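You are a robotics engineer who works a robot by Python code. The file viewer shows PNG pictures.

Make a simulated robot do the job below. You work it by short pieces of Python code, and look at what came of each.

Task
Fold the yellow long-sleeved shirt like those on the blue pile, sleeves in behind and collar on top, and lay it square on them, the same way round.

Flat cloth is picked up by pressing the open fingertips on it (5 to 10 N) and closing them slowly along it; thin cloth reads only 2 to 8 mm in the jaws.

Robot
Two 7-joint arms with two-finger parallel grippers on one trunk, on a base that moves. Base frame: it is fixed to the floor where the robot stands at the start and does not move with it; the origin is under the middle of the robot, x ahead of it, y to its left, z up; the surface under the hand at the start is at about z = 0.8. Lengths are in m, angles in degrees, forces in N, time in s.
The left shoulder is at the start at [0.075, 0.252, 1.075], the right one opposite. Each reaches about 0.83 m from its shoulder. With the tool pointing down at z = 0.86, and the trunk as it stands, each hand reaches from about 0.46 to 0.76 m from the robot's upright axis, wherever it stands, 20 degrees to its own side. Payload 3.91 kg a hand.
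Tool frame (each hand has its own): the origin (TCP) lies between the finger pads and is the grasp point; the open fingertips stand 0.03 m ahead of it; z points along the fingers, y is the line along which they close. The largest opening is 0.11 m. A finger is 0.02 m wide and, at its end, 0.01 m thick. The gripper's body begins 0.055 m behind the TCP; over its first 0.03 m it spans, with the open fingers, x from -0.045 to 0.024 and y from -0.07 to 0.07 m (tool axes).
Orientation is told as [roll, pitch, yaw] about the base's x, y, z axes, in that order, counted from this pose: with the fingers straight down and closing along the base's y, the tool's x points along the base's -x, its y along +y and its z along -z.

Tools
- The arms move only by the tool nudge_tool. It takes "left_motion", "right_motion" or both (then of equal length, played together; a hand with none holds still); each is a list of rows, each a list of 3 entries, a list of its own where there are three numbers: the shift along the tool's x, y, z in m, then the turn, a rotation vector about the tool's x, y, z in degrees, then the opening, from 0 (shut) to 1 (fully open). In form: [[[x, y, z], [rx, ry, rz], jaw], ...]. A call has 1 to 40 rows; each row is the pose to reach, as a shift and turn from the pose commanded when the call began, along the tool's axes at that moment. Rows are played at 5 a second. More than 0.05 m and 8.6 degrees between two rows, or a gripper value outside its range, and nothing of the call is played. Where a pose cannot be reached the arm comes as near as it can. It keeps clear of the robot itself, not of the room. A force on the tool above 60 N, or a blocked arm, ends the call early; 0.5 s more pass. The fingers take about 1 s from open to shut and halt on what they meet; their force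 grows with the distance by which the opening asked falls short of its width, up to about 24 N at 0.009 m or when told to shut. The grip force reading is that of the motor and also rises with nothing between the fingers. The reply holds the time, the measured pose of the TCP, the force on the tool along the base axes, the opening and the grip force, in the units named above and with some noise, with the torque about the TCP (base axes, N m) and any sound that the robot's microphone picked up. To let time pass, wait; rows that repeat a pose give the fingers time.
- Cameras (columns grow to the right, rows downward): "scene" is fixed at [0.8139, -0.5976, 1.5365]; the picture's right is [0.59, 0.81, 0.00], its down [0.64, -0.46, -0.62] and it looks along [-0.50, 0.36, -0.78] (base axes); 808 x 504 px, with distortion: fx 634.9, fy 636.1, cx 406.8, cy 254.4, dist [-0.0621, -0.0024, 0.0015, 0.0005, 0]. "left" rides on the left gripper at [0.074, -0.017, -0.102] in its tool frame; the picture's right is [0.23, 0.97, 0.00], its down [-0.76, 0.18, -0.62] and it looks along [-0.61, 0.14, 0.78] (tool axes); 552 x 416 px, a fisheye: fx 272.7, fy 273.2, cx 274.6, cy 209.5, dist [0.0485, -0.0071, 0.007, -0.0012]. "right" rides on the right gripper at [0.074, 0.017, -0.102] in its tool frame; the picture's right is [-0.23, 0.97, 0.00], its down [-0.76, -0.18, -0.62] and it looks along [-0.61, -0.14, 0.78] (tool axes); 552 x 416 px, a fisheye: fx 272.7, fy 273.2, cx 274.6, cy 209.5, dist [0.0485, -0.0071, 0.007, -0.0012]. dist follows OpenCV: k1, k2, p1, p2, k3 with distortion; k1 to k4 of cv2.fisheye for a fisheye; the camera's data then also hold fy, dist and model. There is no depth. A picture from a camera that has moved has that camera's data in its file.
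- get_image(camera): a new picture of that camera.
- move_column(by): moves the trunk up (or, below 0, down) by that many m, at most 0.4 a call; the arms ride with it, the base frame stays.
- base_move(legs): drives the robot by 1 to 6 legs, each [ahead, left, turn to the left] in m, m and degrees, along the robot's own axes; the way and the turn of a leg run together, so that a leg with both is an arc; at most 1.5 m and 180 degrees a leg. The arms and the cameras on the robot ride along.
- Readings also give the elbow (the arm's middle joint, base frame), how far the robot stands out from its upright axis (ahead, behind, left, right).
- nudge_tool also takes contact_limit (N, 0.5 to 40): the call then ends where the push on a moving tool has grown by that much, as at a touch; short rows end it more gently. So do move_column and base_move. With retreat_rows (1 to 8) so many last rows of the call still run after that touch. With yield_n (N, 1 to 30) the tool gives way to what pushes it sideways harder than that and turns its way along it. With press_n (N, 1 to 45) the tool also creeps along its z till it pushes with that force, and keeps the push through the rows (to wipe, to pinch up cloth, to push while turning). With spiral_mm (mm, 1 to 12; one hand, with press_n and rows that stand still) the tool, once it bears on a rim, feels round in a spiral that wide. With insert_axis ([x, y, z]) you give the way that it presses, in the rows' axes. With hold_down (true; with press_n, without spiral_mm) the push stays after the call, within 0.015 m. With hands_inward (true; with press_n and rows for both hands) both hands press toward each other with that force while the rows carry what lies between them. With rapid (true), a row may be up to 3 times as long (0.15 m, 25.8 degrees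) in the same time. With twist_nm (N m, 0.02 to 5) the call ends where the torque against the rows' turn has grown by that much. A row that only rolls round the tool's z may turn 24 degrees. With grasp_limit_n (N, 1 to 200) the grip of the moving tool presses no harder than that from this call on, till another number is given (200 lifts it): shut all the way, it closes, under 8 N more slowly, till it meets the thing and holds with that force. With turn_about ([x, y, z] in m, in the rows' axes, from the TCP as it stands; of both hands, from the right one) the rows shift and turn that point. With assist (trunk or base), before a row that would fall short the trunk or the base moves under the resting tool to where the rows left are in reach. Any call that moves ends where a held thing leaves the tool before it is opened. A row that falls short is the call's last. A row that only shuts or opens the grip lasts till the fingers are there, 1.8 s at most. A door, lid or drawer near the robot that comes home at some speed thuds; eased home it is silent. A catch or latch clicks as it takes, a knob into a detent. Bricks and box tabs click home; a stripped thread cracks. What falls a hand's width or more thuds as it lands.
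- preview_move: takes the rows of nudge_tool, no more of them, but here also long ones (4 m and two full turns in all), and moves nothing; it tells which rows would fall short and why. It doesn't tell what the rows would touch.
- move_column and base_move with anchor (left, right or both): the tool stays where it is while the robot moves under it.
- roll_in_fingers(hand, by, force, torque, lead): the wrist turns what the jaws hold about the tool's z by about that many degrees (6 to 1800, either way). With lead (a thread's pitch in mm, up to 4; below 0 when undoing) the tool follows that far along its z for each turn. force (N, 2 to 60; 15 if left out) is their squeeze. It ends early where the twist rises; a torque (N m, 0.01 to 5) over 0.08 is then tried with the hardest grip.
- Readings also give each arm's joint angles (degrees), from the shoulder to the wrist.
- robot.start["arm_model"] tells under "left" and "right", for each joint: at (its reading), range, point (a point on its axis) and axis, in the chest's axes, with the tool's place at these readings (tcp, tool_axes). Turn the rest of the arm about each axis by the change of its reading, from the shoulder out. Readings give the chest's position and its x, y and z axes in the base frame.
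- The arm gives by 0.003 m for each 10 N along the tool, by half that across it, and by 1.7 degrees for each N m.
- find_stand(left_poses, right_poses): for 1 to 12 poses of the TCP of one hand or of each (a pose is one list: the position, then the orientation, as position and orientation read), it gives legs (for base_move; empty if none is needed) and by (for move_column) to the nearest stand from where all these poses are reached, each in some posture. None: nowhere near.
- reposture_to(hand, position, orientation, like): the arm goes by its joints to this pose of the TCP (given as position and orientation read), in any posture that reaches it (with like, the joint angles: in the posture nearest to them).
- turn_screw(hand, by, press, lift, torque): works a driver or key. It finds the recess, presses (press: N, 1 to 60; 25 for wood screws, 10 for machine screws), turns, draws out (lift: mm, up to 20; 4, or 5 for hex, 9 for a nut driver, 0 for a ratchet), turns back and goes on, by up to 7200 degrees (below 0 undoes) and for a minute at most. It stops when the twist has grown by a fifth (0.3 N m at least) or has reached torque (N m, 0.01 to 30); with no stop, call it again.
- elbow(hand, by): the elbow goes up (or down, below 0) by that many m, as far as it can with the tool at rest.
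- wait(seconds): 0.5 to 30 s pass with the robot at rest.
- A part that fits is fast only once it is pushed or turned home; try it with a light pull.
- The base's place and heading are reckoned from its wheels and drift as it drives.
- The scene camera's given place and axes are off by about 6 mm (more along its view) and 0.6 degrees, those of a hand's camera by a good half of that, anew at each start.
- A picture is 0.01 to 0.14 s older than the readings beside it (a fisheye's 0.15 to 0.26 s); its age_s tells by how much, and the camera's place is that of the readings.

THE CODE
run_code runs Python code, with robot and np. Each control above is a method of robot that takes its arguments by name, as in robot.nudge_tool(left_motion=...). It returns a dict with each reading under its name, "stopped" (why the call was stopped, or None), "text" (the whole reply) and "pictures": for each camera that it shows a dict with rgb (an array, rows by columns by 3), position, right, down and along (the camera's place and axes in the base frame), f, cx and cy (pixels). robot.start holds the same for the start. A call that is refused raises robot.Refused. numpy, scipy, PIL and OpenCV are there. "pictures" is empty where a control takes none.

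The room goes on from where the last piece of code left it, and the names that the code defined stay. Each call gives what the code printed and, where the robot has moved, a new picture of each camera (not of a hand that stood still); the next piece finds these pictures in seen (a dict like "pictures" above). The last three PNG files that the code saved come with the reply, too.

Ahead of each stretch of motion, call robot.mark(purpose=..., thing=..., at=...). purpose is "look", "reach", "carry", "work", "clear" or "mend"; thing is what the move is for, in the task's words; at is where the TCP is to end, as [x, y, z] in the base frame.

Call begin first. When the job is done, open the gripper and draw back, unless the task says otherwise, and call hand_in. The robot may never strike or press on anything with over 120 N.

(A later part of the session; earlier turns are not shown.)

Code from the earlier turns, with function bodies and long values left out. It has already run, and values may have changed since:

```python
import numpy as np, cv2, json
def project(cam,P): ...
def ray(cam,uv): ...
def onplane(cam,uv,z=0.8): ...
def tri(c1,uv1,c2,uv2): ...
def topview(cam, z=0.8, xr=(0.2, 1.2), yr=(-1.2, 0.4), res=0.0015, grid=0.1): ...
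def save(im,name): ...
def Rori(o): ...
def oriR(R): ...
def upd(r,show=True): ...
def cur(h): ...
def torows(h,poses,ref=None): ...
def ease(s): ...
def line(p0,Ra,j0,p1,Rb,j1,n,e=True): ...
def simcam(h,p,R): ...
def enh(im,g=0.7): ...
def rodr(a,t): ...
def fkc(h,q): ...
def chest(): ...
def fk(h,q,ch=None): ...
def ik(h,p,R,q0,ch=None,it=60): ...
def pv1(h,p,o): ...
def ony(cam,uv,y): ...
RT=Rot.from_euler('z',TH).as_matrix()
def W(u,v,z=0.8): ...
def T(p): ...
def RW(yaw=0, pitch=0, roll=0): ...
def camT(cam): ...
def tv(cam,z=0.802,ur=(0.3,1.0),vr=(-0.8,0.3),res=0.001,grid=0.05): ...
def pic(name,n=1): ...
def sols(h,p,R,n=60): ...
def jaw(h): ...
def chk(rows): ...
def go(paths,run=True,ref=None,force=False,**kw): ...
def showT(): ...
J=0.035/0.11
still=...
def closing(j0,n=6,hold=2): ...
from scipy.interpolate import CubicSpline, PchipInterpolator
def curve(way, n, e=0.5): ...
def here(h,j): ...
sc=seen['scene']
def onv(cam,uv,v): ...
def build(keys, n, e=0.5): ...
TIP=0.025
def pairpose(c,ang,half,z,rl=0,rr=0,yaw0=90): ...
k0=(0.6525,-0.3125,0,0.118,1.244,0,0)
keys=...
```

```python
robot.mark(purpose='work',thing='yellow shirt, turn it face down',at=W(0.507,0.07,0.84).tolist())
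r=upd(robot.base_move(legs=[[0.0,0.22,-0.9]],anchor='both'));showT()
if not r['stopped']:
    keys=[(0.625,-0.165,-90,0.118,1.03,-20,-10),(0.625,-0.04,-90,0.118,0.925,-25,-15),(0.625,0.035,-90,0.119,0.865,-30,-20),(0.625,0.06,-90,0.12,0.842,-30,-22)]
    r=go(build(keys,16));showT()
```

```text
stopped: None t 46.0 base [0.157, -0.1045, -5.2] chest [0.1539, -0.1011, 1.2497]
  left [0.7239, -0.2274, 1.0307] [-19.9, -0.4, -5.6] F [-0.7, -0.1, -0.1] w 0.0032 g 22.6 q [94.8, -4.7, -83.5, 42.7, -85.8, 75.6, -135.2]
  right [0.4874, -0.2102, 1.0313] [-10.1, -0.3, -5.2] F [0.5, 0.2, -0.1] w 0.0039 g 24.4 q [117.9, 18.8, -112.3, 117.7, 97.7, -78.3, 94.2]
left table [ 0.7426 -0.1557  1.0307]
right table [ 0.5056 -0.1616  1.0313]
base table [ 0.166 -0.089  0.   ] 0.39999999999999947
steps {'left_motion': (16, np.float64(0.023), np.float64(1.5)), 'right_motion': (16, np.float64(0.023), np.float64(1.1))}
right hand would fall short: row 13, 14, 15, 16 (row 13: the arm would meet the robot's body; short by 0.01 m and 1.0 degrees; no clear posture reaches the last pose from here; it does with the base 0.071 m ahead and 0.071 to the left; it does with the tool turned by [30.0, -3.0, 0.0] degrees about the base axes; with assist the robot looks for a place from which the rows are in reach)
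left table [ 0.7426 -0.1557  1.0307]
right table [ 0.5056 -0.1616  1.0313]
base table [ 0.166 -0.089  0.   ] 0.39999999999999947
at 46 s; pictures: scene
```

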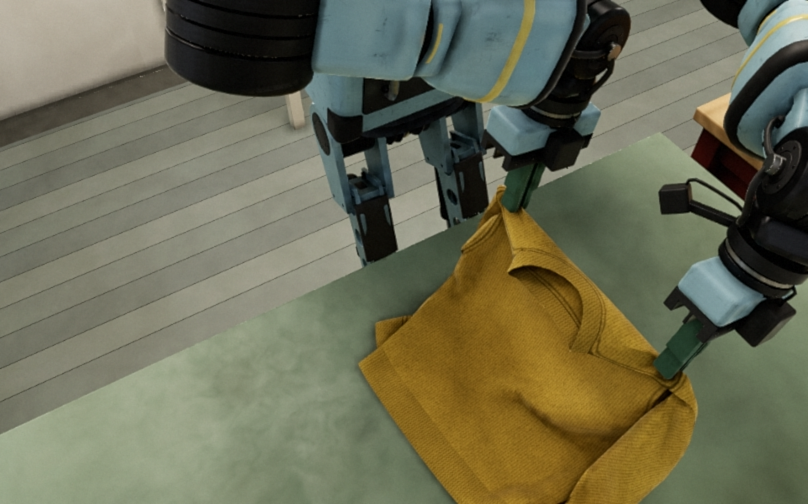

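```python
print(onplane(camT(seen['scene']),[(358,364),(455,503)],0.803))
for ce,rr,cu in((0.05,-10,0.625),(0.05,-5,0.63),(0.055,-12,0.64),(0.045,-15,0.635)):
    keys=[(0.625,-0.165,-90,0.118,1.03,-20,-10),((0.625+cu)/2,-0.045,-90,0.118,0.925,-25,rr),(cu,ce-0.022,-90,0.119,0.865,-30,rr),(cu,ce,-90,0.12,0.842,-30,rr)]
    go(build(keys,16),run=False)
```

```text
[[ 0.49179788 -0.36911119  0.803     ]
 [ 0.70423355 -0.35647635  0.803     ]]
steps {'left_motion': (16, np.float64(0.023), np.float64(1.5)), 'right_motion': (16, np.float64(0.022), np.float64(0.5))}
every row is in reach
steps {'left_motion': (16, np.float64(0.023), np.float64(1.5)), 'right_motion': (16, np.float64(0.022), np.float64(0.8))}
every row is in reach
steps {'left_motion': (16, np.float64(0.023), np.float64(1.4)), 'right_motion': (16, np.float64(0.023), np.float64(0.5))}
right hand would fall short: row 15, 16 (row 15: the arm would meet the robot's body; short by 0.007 m and 0.0 degrees; no clear posture reaches the last pose from here; it does with the base 0.071 m ahead and 0.071 to the left; it does with the tool turned by [12.0, 9.0, -2.0] degrees about the base axes; with assist the robot looks for a place from which the rows are in reach)
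steps {'left_motion': (16, np.float64(0.022), np.float64(1.5)), 'right_motion': (16, np.float64(0.022), np.float64(0.8))}
right hand would fall short: row 15, 16 (row 15: the arm would meet the robot's body; short by 0.007 m and 0.0 degrees; no clear posture reaches the last pose from here; it does with the base 0.071 m ahead and 0.071 to the left; it does with the tool turned by [12.0, 9.0, -3.0] degrees about the base axes; with assist the robot looks for a place from which the rows are in reach)
at 46 s; pictures: scene
```

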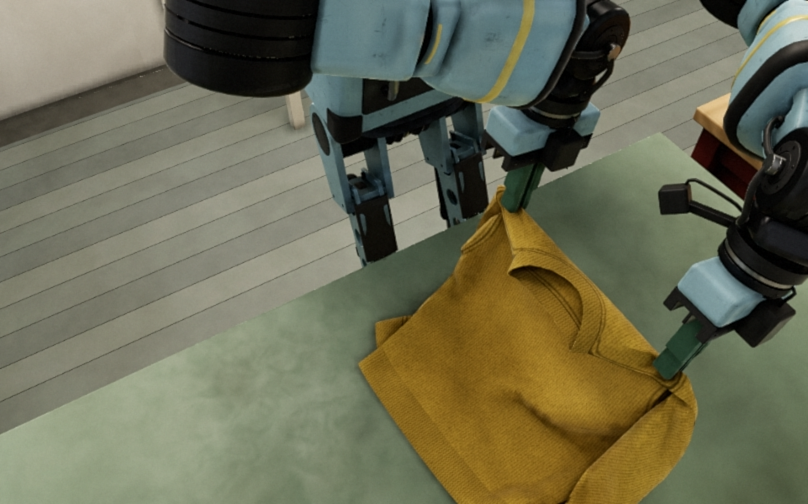

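```python
keys=[(0.625,-0.165,-90,0.118,1.03,-20,-10),(0.625,-0.045,-90,0.118,0.925,-25,-10),(0.625,0.025,-90,0.119,0.868,-30,-10),(0.625,0.05,-90,0.121,0.847,-30,-10)]
robot.mark(purpose='work',thing='yellow shirt, turn it face down',at=W(0.505,0.055,0.847).tolist())
r=go(build(keys,16));showT()
```

```text
steps {'left_motion': (16, np.float64(0.022), np.float64(1.5)), 'right_motion': (16, np.float64(0.022), np.float64(0.5))}
every row is in reach
stopped: None t 50.9 base [0.157, -0.1046, -5.2] chest [0.1535, -0.1013, 1.25]
  left [0.7484, -0.0103, 0.8434] [-29.9, 0.1, -5.6] F [-0.6, -0.1, 0.6] w 0.0034 g 22.8 q [73.8, 20.0, -78.1, 45.3, -79.5, 63.7, -166.3]
  right [0.5068, 0.0049, 0.8469] [-10.3, -0.3, -5.6] F [0.9, -0.6, 0.5] w 0.0039 g 24.3 q [76.7, -17.5, -101.9, 64.9, 69.7, -87.1, 87.7]
left table [0.7458 0.0628 0.8434]
right table [0.5039 0.0543 0.8469]
base table [ 0.166 -0.089  0.   ] 0.39999999999999947
at 51 s; pictures: scene, right, left
```

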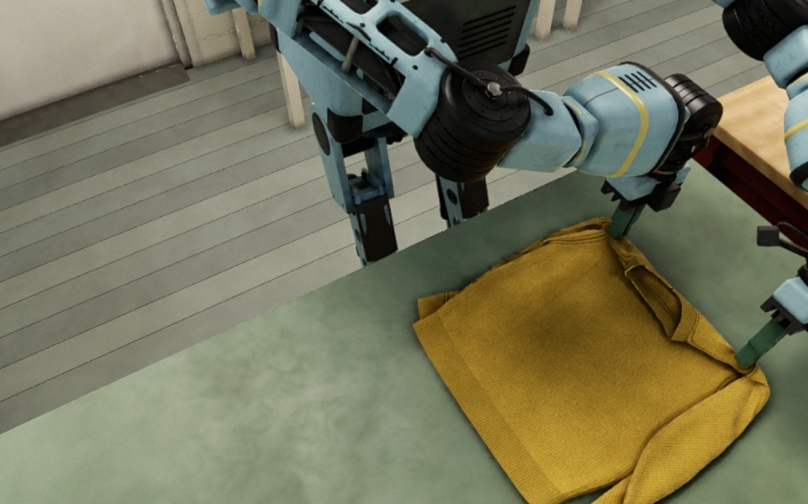

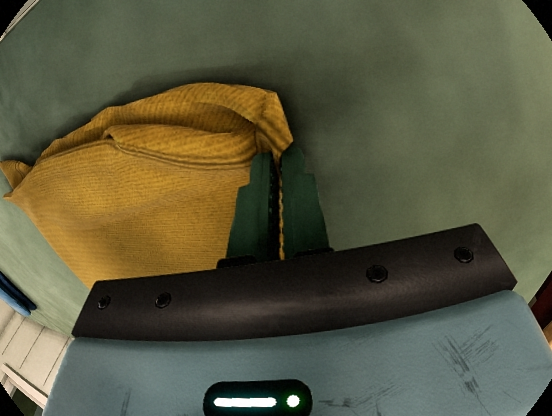

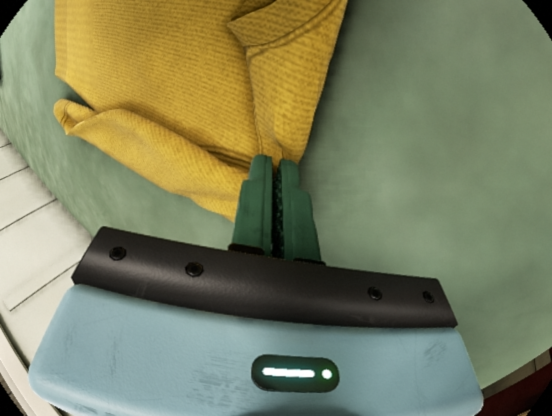

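```python
def tipway(u,v,z,R,w): return (np.array([u,v,z])-0.03*T(R[:,2]),R,w/0.11)   # fingertip point -> TCP
def tipnow(h): p,R=cur(h);return T(p+0.03*R[:,2])
print(tipnow('left'),tipnow('right'))
def seq(way,ns):
    out=[]
    for a,b,n in zip(way[:-1],way[1:],ns): out+=line(RT@np.array(a[0]),a[1],a[2],RT@np.array(b[0]),b[1],b[2],n,e=False)
    return out
wl=[here('left',0),tipway(0.746,0.048,0.820,RW(2,0,-27),0.03),tipway(0.746,0.085,0.824,RW(8,0,-12),0.035),tipway(0.746,0.11,0.85,RW(12,0,-5),0.04),tipway(0.74,0.11,0.95,RW(25,0,0),0.04)]
wr=[here('right',0),tipway(0.504,0.049,0.818,RW(0,0,-8),0.03),tipway(0.504,0.085,0.822,RW(0,0,4),0.035),tipway(0.504,0.105,0.85,RW(0,0,10),0.04),tipway(0.50,0.05,0.95,RW(10,0,5),0.04)]
robot.mark(purpose='clear',thing='yellow shirt',at=W(0.50,0.05,0.98).tolist())
r=go({'left':seq(wl,[3,4,2,4]),'right':seq(wr,[3,4,2,4])});showT()
B=pic('scene',3);save(tv(B,0.805,(0.35,0.9),(-0.45,0.25),0.0006),'a.png')
```

```text
[0.7457879  0.04782557 0.81739314] [0.50405764 0.04896756 0.81738385]
steps {'left_motion': (13, np.float64(0.025), np.float64(4.0)), 'right_motion': (13, np.float64(0.028), np.float64(3.0))}
every row is in reach
stopped: None t 54.2 base [0.157, -0.1046, -5.2] chest [0.1541, -0.1016, 1.2494]
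  left [0.7474, 0.0368, 0.9795] [-0.3, 0.1, 19.4] F [-0.5, 0.0, -0.1] w 0.0398 g 0.1 q [93.6, 26.0, -90.3, 67.0, -94.7, 83.8, -114.2]
  right [0.5029, -0.0029, 0.9793] [5.5, -0.5, 4.4] F [-0.1, 0.0, -0.3] w 0.0405 g 0.3 q [87.4, -4.2, -89.8, 91.4, 76.2, -86.0, 85.8]
left table [0.7402 0.1096 0.9795]
right table [0.5008 0.0462 0.9793]
base table [ 0.166 -0.089  0.   ] 0.39999999999999947
at 54 s; pictures: scene, right, left, a.png
```

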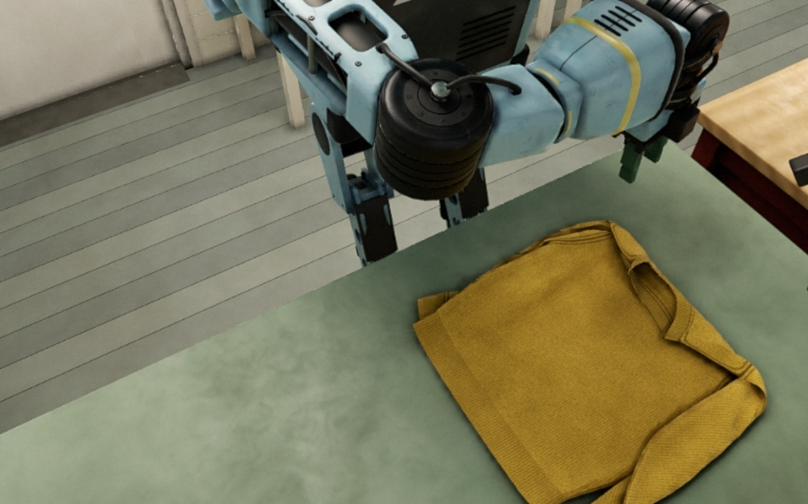

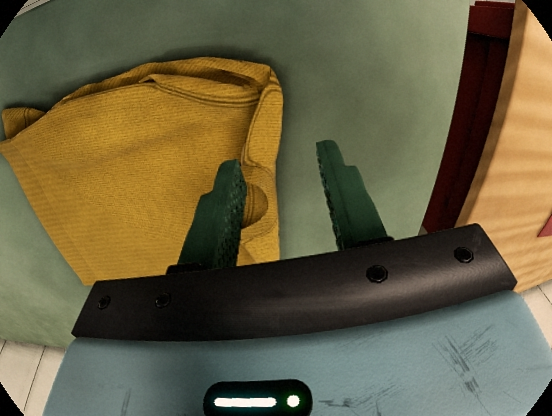

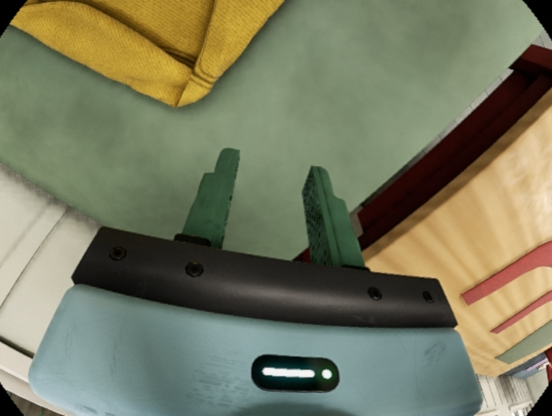

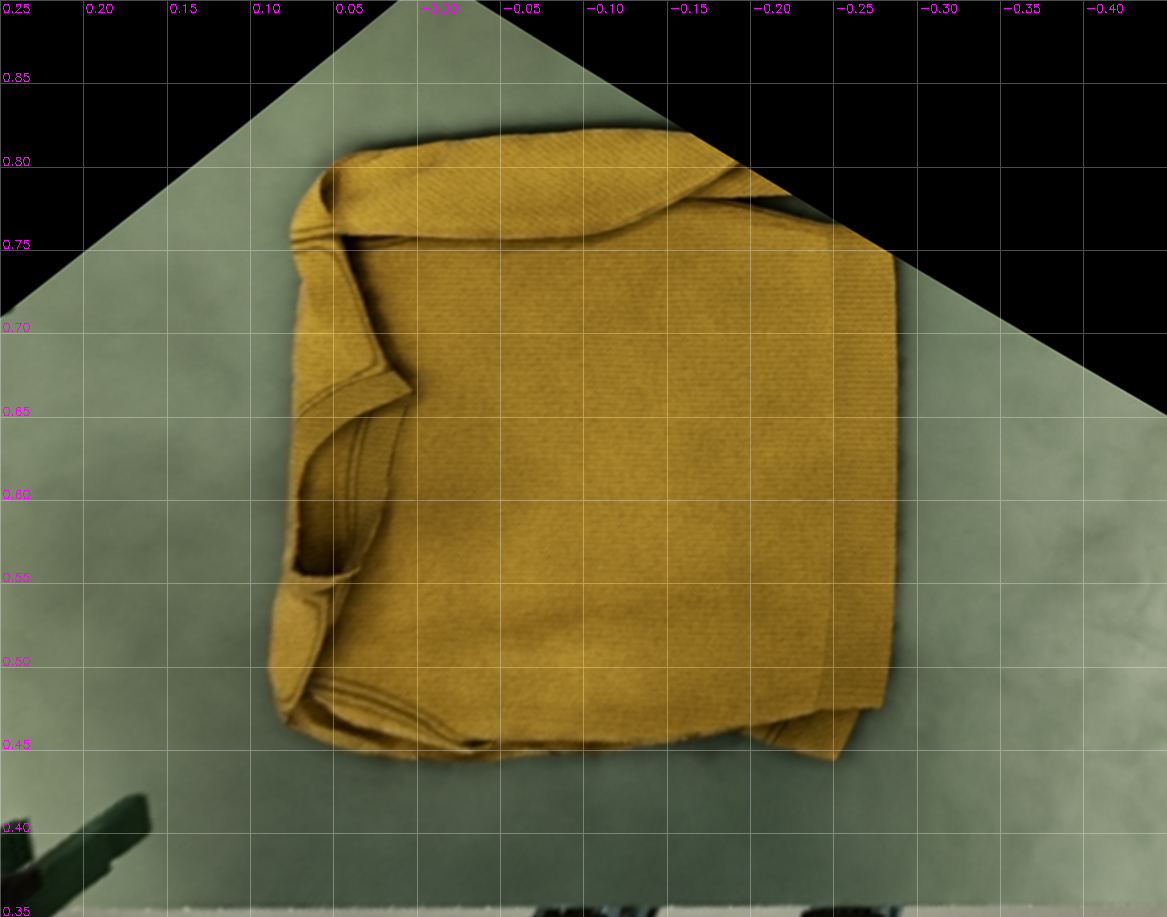

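```python
Br=pic('right',5);Bl=pic('left',5);B=pic('scene',6)
def crop(c,x0,y0,x1,y1,f,g=0.7): return enh(cv2.resize(c['rgb'][y0:y1,x0:x1],None,fx=f,fy=f,interpolation=cv2.INTER_CUBIC),g)
save(crop(B,400,200,790,504,3.4),'a.png');save(crop(Br,0,40,300,300,4),'b.png');save(crop(Bl,0,0,300,130,4),'c.png')
```

```text
at 54 s; pictures: a.png, b.png, c.png
```

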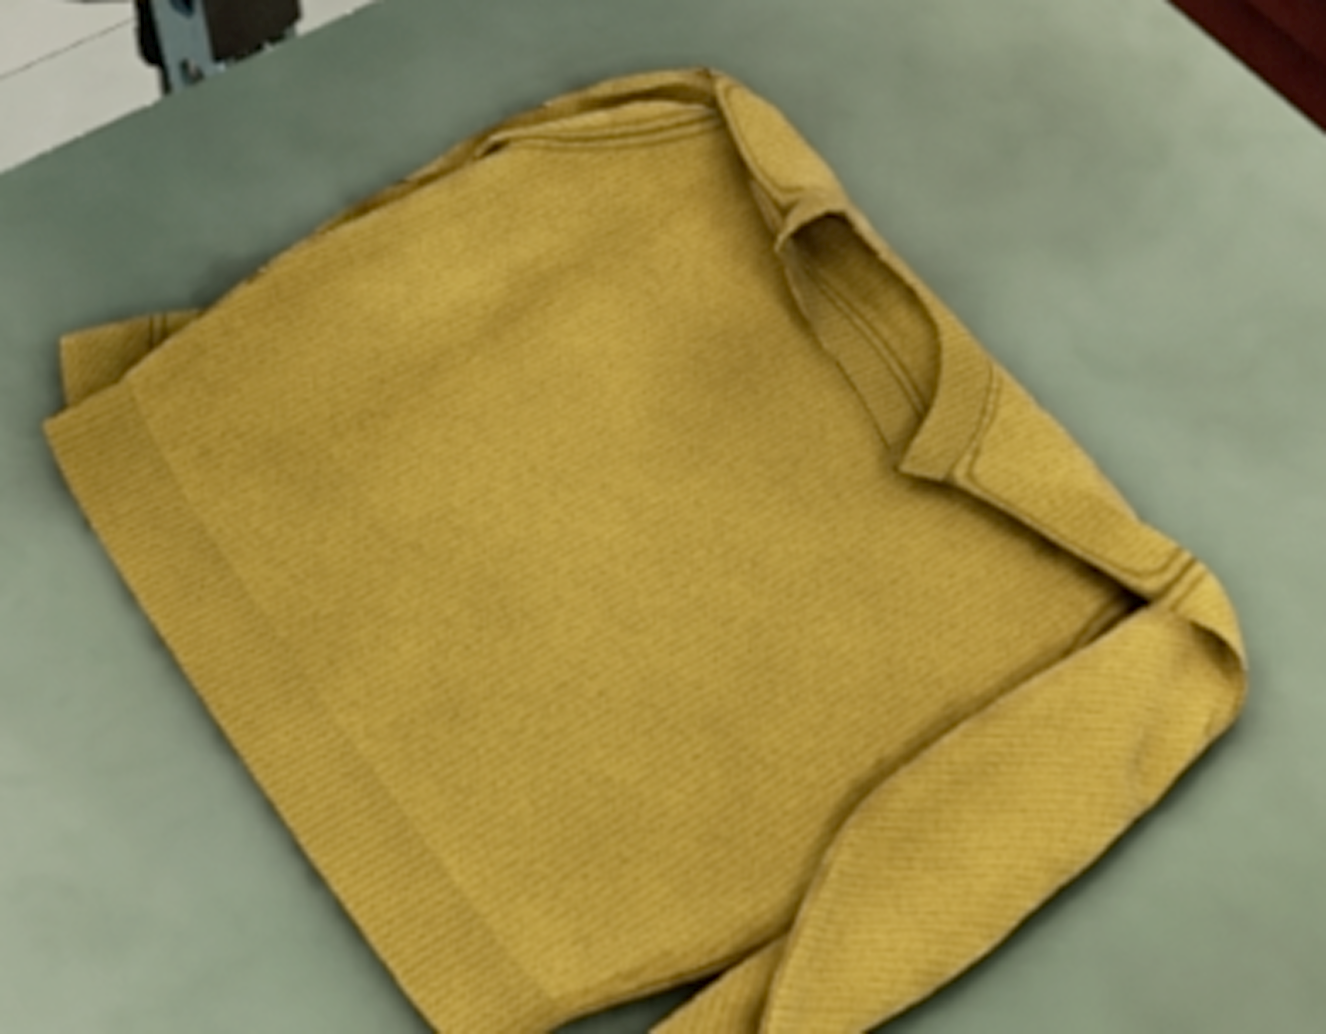

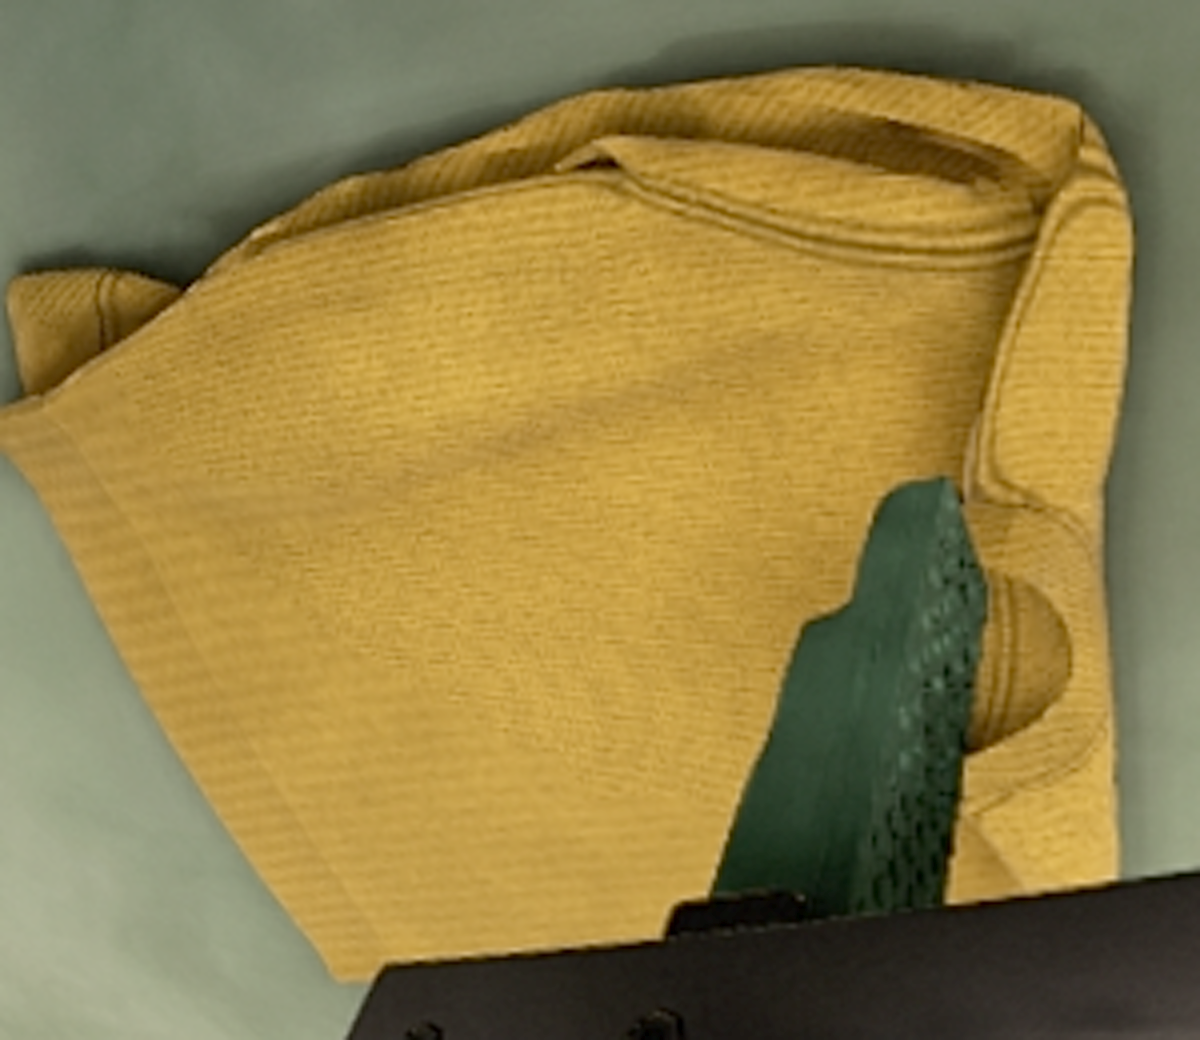

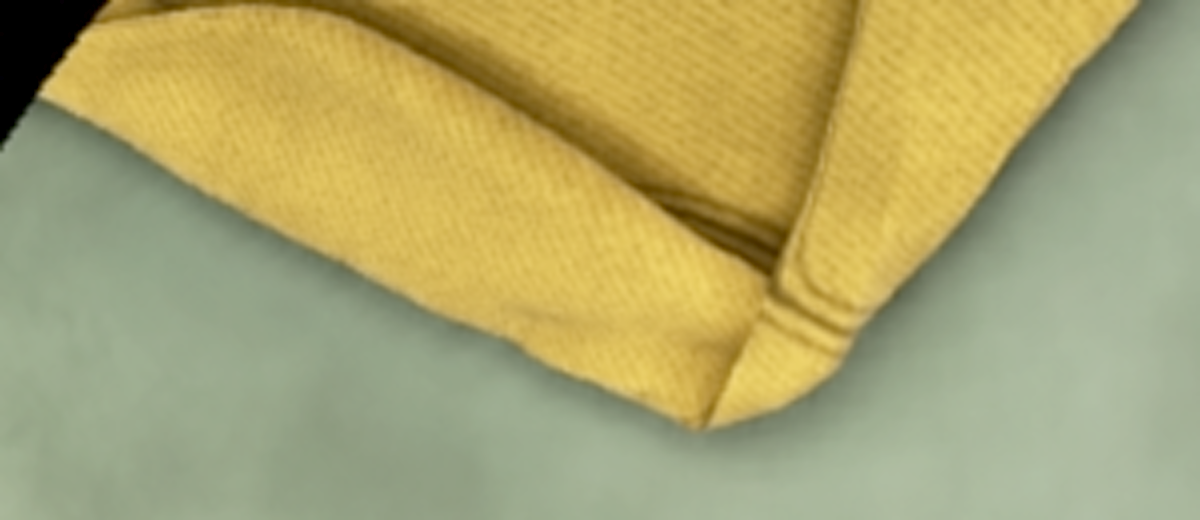

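```python
wl=[here('left',jaw('left')),((0.68,0.03,0.95),RW(55),0.75),((0.625,-0.03,0.885),RW(85),1),((0.613,-0.04,0.846),RW(90),1)]
wr=[here('right',jaw('right')),((0.47,-0.12,0.985),RW(50),J),((0.47,-0.24,0.93),RW(90),J)]
robot.mark(purpose='mend',thing='yellow shirt, turned-back collar',at=W(0.613,-0.04,0.846).tolist())
r=go({'left':curve(wl,14),'right':curve(wr,14)});showT()
```

```text
steps {'left_motion': (14, np.float64(0.022), np.float64(6.3)), 'right_motion': (14, np.float64(0.027), np.float64(7.3))}
every row is in reach
stopped: None t 57.5 base [0.157, -0.1046, -5.2] chest [0.1539, -0.1016, 1.2498]
  left [0.6063, -0.0996, 0.846] [-0.2, -0.3, 84.1] F [0.0, 0.2, -0.3] w 0.1089 g 0.0 q [79.3, 15.2, -96.2, 81.9, -109.9, 76.1, -20.3]
  right [0.4441, -0.2845, 0.931] [0.0, 0.0, 84.5] F [0.1, -0.1, -0.1] w 0.0344 g 0.1 q [90.1, 42.6, -103.8, 129.9, 69.9, -79.3, 0.5]
left table [ 0.6131 -0.04    0.846 ]
right table [ 0.4697 -0.2398  0.931 ]
base table [ 0.166 -0.089  0.   ] 0.39999999999999947
at 58 s; pictures: scene, right, left
```

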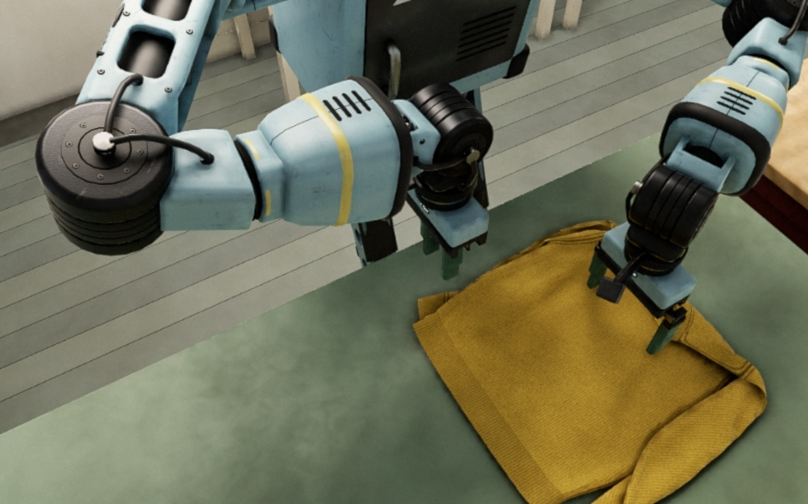

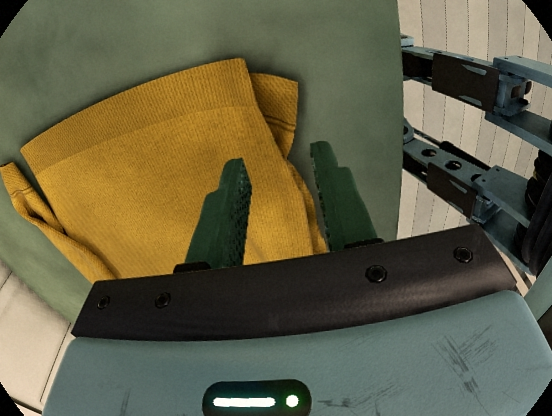

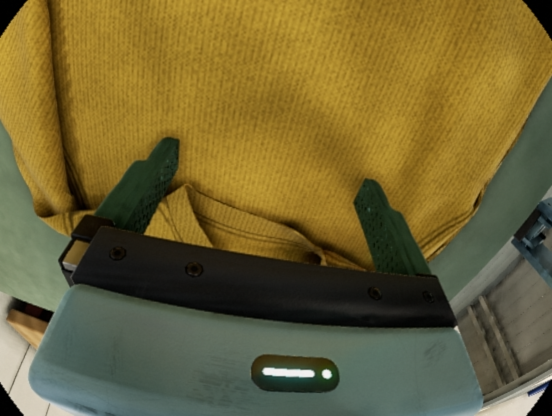

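```python
C_l=pic('left',4);C_r=pic('right',4)
for a,b in (((187,184),(665.5,338)),((321,255),(629,272))):
    p,e=tri(C_l,a,B,b);print(T(p),e)
p,e=tri(C_r,(245,58),B,(413,324));print('hem corner',T(p),e)
p,e=tri(C_r,(299,82),B,(418,299));print('cuff corner',T(p),e)
save(tv(C_r,0.807,(0.38,0.88),(-0.4,0.0),0.0005),'a.png');save(tv(C_l,0.81,(0.38,0.88),(-0.2,0.15),0.0005),'b.png')
```

```text
[0.66662485 0.00082625 0.79886429] 0.013049289593582343
[0.55070704 0.05086337 0.78753985] 0.0009277882793092248
hem corner [ 0.48194489 -0.28748138  0.81829636] 0.01241840132197222
cuff corner [ 0.44541929 -0.25735269  0.80734758] 0.012121512450776596
at 58 s; pictures: a.png, b.png
```

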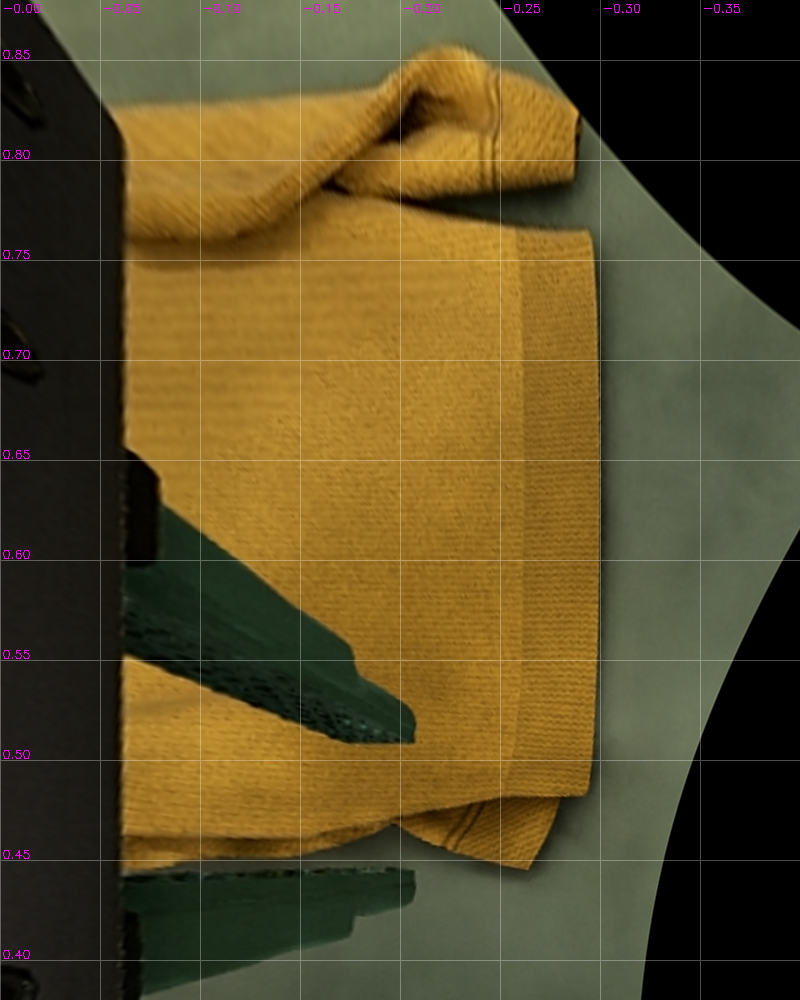

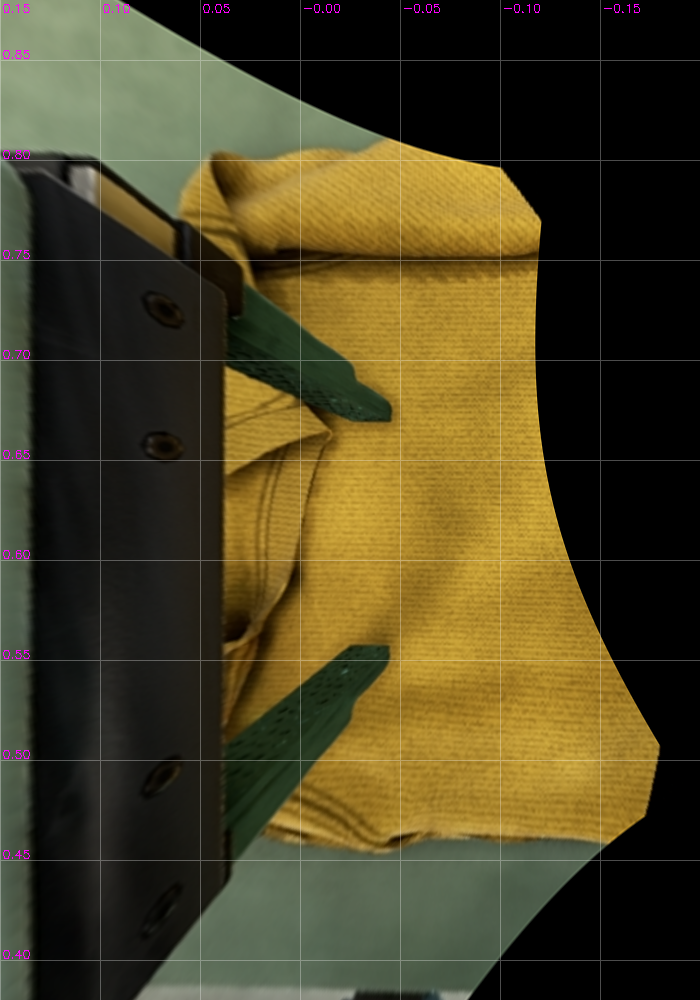

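```python
wl=[here('left',1),((0.613,-0.02,0.842),RW(90),1),((0.613,0.125,0.841),RW(90),1),((0.613,0.145,0.86),RW(90),1),((0.60,0.145,0.93),RW(90),0.7)]
robot.mark(purpose='mend',thing='yellow shirt, turned-back collar',at=W(0.60,0.145,0.93).tolist())
r=go({'left':seq(wl,[2,12,2,3])});showT()
B=pic('scene',3);save(tv(B,0.805,(0.35,0.9),(-0.45,0.25),0.0006),'a.png')
```

```text
steps {'left_motion': (19, np.float64(0.024), np.float64(0.2))}
every row is in reach
stopped: None t 61.8 base [0.157, -0.1046, -5.2] chest [0.1539, -0.1015, 1.2495]
  left [0.611, 0.0868, 0.9303] [0.1, 0.0, 84.6] F [-0.1, 0.1, -0.2] w 0.0771 g 0.0 q [87.3, 46.7, -93.7, 105.0, -102.8, 79.4, -30.5]
  right [0.4439, -0.2845, 0.9308] [0.0, 0.0, 84.4] F [0.1, -0.2, 0.1] w 0.0344 g 0.1 q [90.1, 42.7, -103.8, 129.9, 69.9, -79.3, 0.6]
left table [0.5996 0.146  0.9303]
right table [ 0.4695 -0.2398  0.9308]
base table [ 0.166 -0.089  0.   ] 0.39999999999999947
at 62 s; pictures: scene, left, a.png
```

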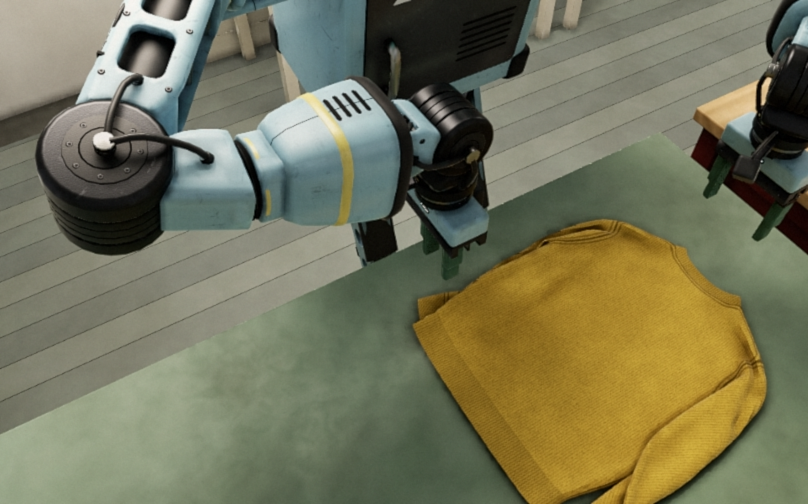

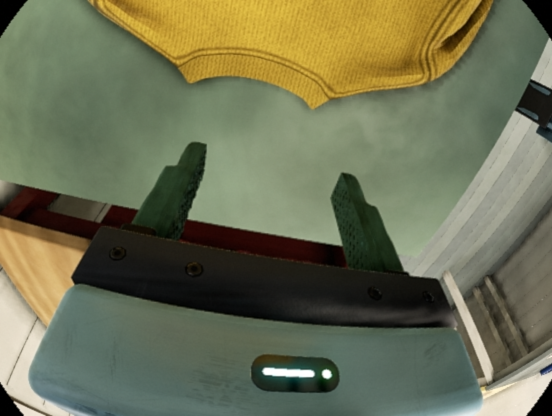

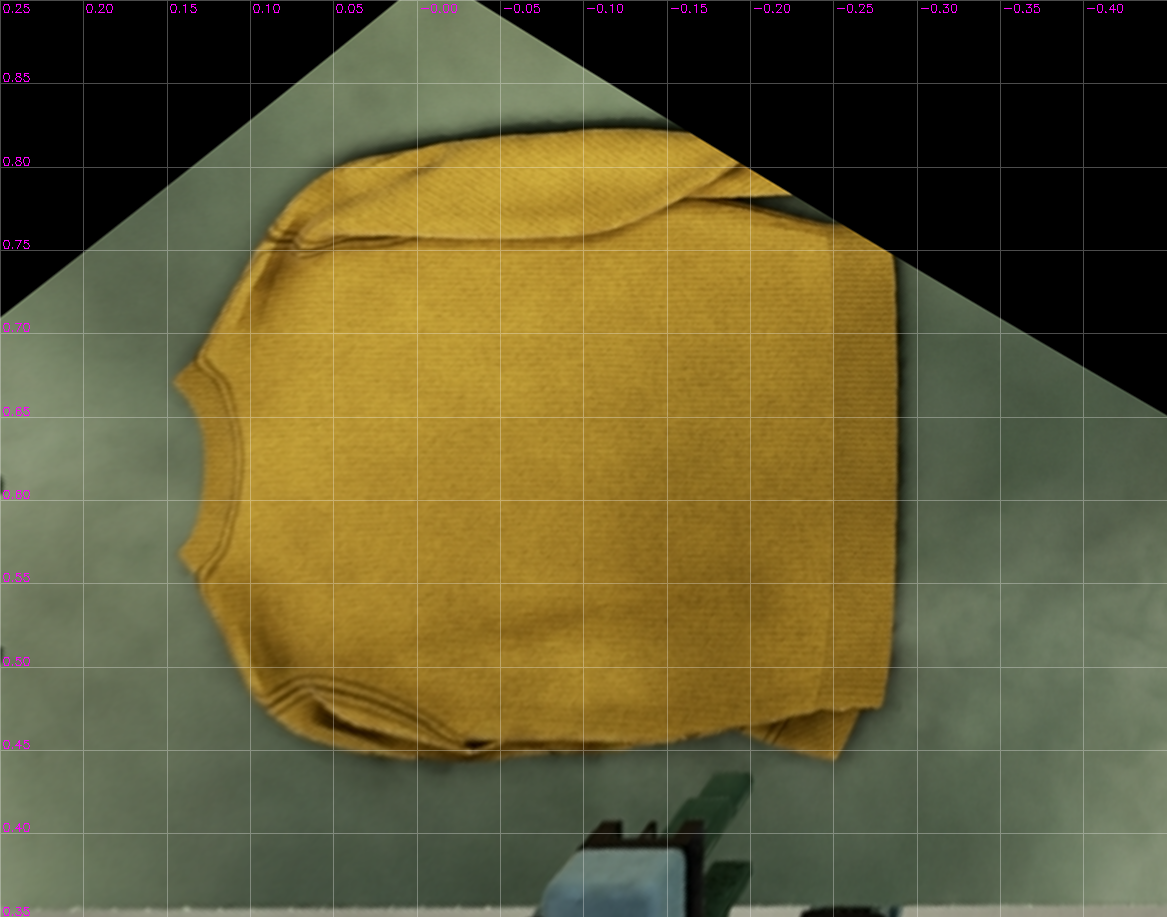

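```python
J4=0.04/0.11
wl=[here('left',jaw('left')),((0.53,0.08,0.92),RW(90),0.5),((0.478,0.025,0.885),RW(90),J4)]
robot.mark(purpose='reach',thing='yellow shirt, near side and sleeve',at=W(0.478,0.025,0.84).tolist())
r=go({'left':curve(wl,8)});showT()
D_l=pic('left',4);save(enh(tv(D_l,0.81,(0.40,0.70),(-0.15,0.16),0.0003,0.025)),'a.png')
```

```text
steps {'left_motion': (8, np.float64(0.027), np.float64(0.1))}
every row is in reach
stopped: None t 64.0 base [0.157, -0.1045, -5.2] chest [0.1535, -0.1013, 1.25]
  left [0.4775, -0.0224, 0.8846] [0.2, 0.2, 84.7] F [0.1, 0.1, -0.1] w 0.0393 g 0.0 q [79.0, 33.4, -99.0, 120.3, -116.5, 81.6, 0.1]
  right [0.444, -0.2843, 0.9309] [0.0, 0.0, 84.4] F [0.0, -0.2, 0.1] w 0.0344 g 0.1 q [90.0, 42.6, -103.9, 129.8, 69.8, -79.2, 0.5]
left table [0.4774 0.0243 0.8846]
right table [ 0.4696 -0.2396  0.9309]
base table [ 0.166 -0.089  0.   ] 0.39999999999999947
at 64 s; pictures: scene, left, a.png
```

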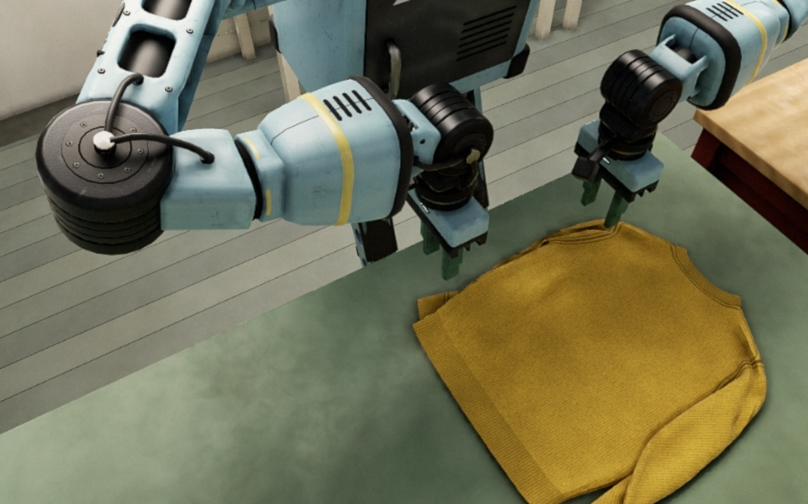

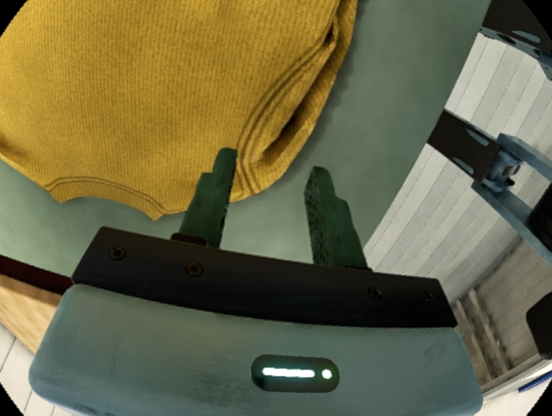

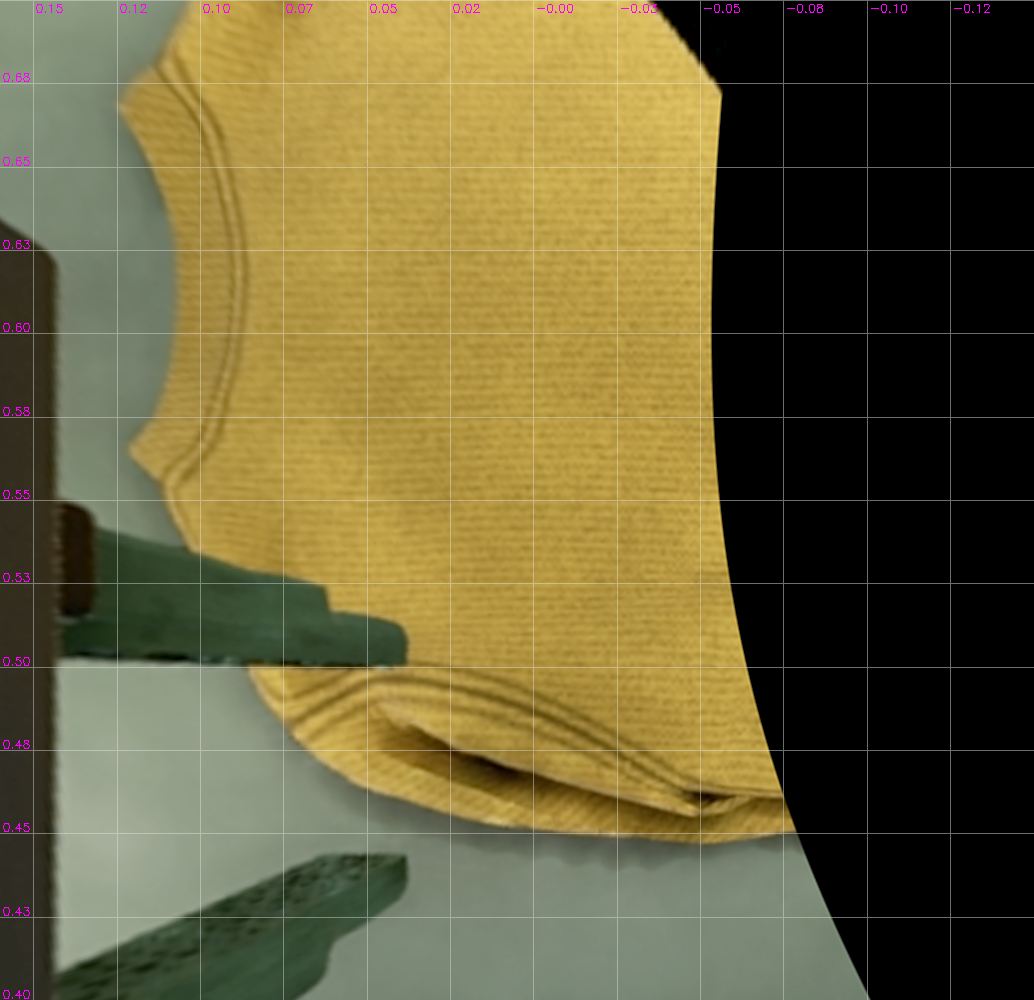

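```python
gl=tipway(0.484,0.012,0.820,RW(90,-5),0.04);gr=tipway(0.481,-0.256,0.817,RW(90,-3),0.04)
robot.mark(purpose='reach',thing='yellow shirt, near side and sleeve',at=W(0.481,-0.256,0.837).tolist())
r=go({'left':curve([here('left',J4),gl],6),'right':curve([here('right',J),gr],6)})
if r and not r['stopped']:
    r=upd(robot.nudge_tool(left_motion=still(J4,6),right_motion=still(J4,6),press_n=7));showT()
```

```text
steps {'left_motion': (6, np.float64(0.008), np.float64(1.1)), 'right_motion': (6, np.float64(0.018), np.float64(0.6))}
every row is in reach
stopped: None t 65.7 base [0.157, -0.1046, -5.2] chest [0.1543, -0.1016, 1.2492]
  left [0.4803, -0.0351, 0.8498] [-5.4, -0.2, 84.2] F [0.0, -0.2, -0.2] w 0.0393 g 0.2 q [75.8, 30.4, -102.1, 117.9, -127.0, 80.0, 3.2]
  right [0.4522, -0.3023, 0.8468] [-3.1, 0.1, 84.5] F [-0.2, 0.0, 0.1] w 0.0405 g 0.0 q [82.4, 42.7, -110.2, 122.4, 55.8, -71.1, -1.2]
stopped: None t 67.4 base [0.157, -0.1046, -5.2] chest [0.1541, -0.1015, 1.2493]
  left [0.4819, -0.0349, 0.8355] [-5.2, -0.2, 84.3] F [0.4, 0.3, 2.5] w 0.0392 g 0.1 q [74.5, 30.1, -102.7, 115.7, -128.2, 78.5, 2.4]
  right [0.453, -0.3025, 0.834] [-3.1, 0.1, 84.6] F [-0.2, -0.4, 3.2] w 0.0403 g 0.2 q [80.9, 42.2, -110.7, 120.6, 54.5, -70.0, -1.6]
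left table [0.483  0.0123 0.8355]
right table [ 0.4804 -0.2569  0.834 ]
base table [ 0.166 -0.089  0.   ] 0.39999999999999947
at 67 s; pictures: scene, right, left
```

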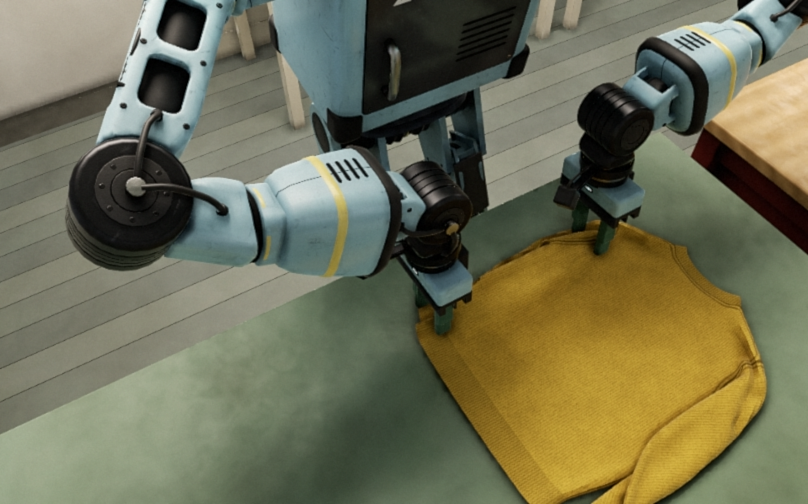

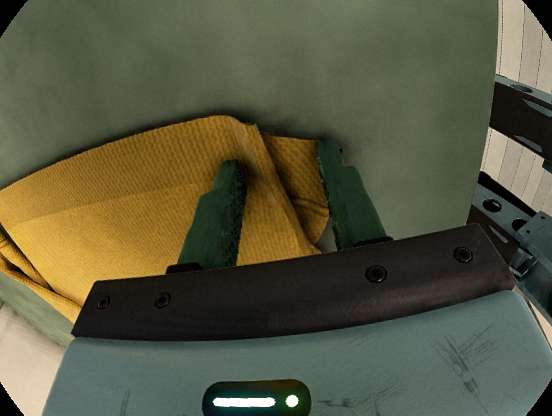

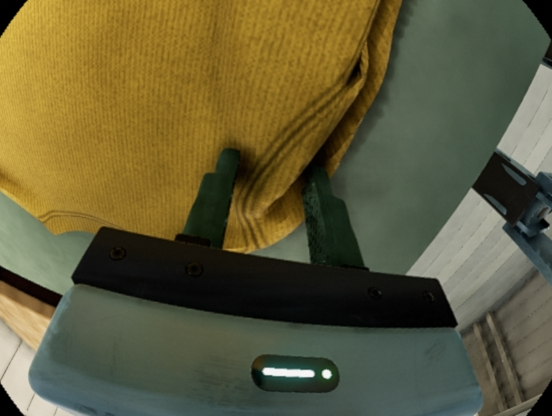

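```python
def pinchrows(h,w0,shift,n=10,pre=3,hold=3):
    R=cur(h)[1];s=R.T@(RT@np.array(shift,float));j0=w0/0.11
    return [[[0,0,0],[0,0,0],j0]]*pre+[[(s*(i+1)/n).tolist(),[0,0,0],float(j0*(1-(i+1)/n))] for i in range(n)]+[[s.tolist(),[0,0,0],0.0]]*hold
robot.mark(purpose='work',thing='yellow shirt, pinch near side and sleeve',at=W(0.498,-0.256,0.834).tolist())
r=upd(robot.nudge_tool(left_motion=pinchrows('left',0.04,(0.016,0,0)),right_motion=pinchrows('right',0.04,(0.016,0,0)),press_n=7));showT()
```

```text
stopped: None t 70.8 base [0.157, -0.1046, -5.2] chest [0.1535, -0.1015, 1.2492]
  left [0.497, -0.037, 0.8338] [-4.9, -0.1, 83.9] F [-1.7, -0.9, 5.7] w 0.0048 g 23.8 q [75.0, 29.6, -101.9, 112.7, -126.4, 77.3, -0.7]
  right [0.4679, -0.3034, 0.8338] [-3.4, 0.2, 84.5] F [-2.0, 0.1, 7.6] w 0.007 g 5.7 q [81.4, 41.5, -109.9, 118.0, 56.1, -69.4, -3.7]
left table [0.4982 0.0117 0.8338]
right table [ 0.4953 -0.2563  0.8338]
base table [ 0.166 -0.089  0.   ] 0.39999999999999947
at 71 s; pictures: scene, right, left
```

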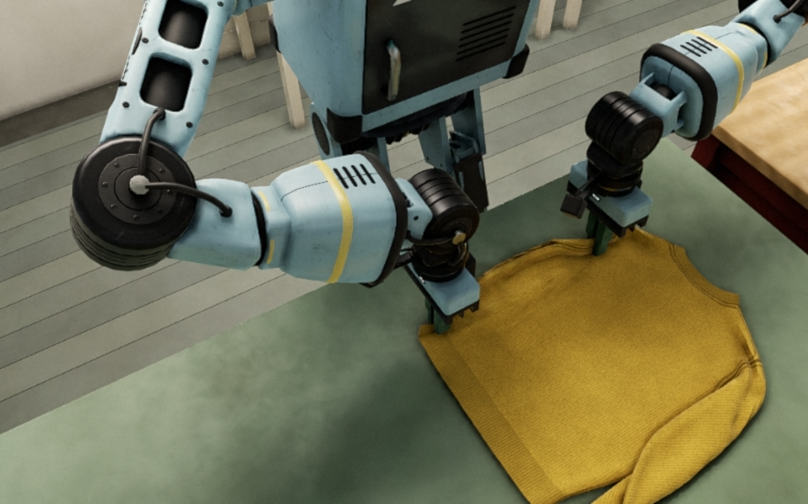

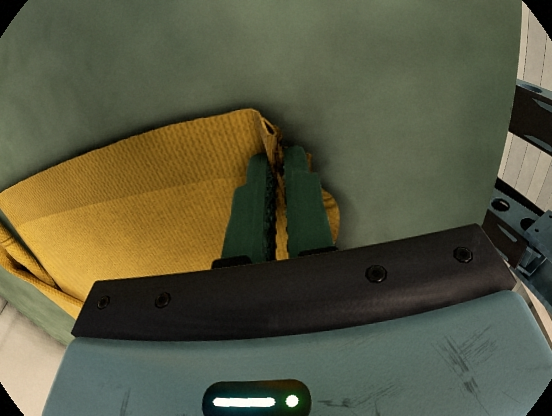

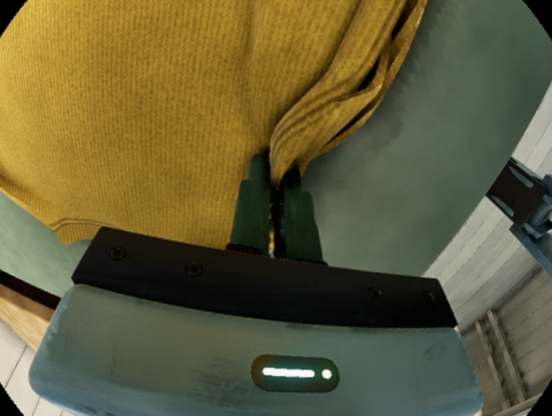

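```python
paths={}
for h,v in(('left',0.013),('right',-0.257)):
    paths[h]=curve([here(h,0),tipway(0.503,v,0.822,RW(90,3),0),tipway(0.528,v,0.845,RW(90,20),0),tipway(0.556,v,0.843,RW(90,35),0),tipway(0.562,v,0.828,RW(90,42),0)],14,0.8)
robot.mark(purpose='work',thing='yellow shirt, fold near side and sleeve in',at=W(0.582,-0.257,0.85).tolist())
r=go(paths);showT()
```

```text
steps {'left_motion': (14, np.float64(0.012), np.float64(4.7)), 'right_motion': (14, np.float64(0.011), np.float64(4.5))}
every row is in reach
stopped: None t 74.1 base [0.157, -0.1046, -5.2] chest [0.1541, -0.1015, 1.2494]
  left [0.5815, -0.043, 0.8494] [41.6, -0.1, 84.7] F [-1.9, 1.5, 0.5] w 0.0048 g 23.8 q [76.1, 9.1, -91.7, 50.1, -78.0, 101.3, -48.1]
  right [0.5552, -0.3137, 0.8478] [42.0, 0.1, 84.2] F [-0.1, 0.4, 0.2] w 0.0062 g 3.5 q [80.6, 19.7, -101.7, 57.5, 109.6, -97.1, -52.5]
left table [0.5829 0.0139 0.8494]
right table [ 0.5832 -0.258   0.8478]
base table [ 0.166 -0.089  0.   ] 0.39999999999999947
at 74 s; pictures: scene, right, left
```

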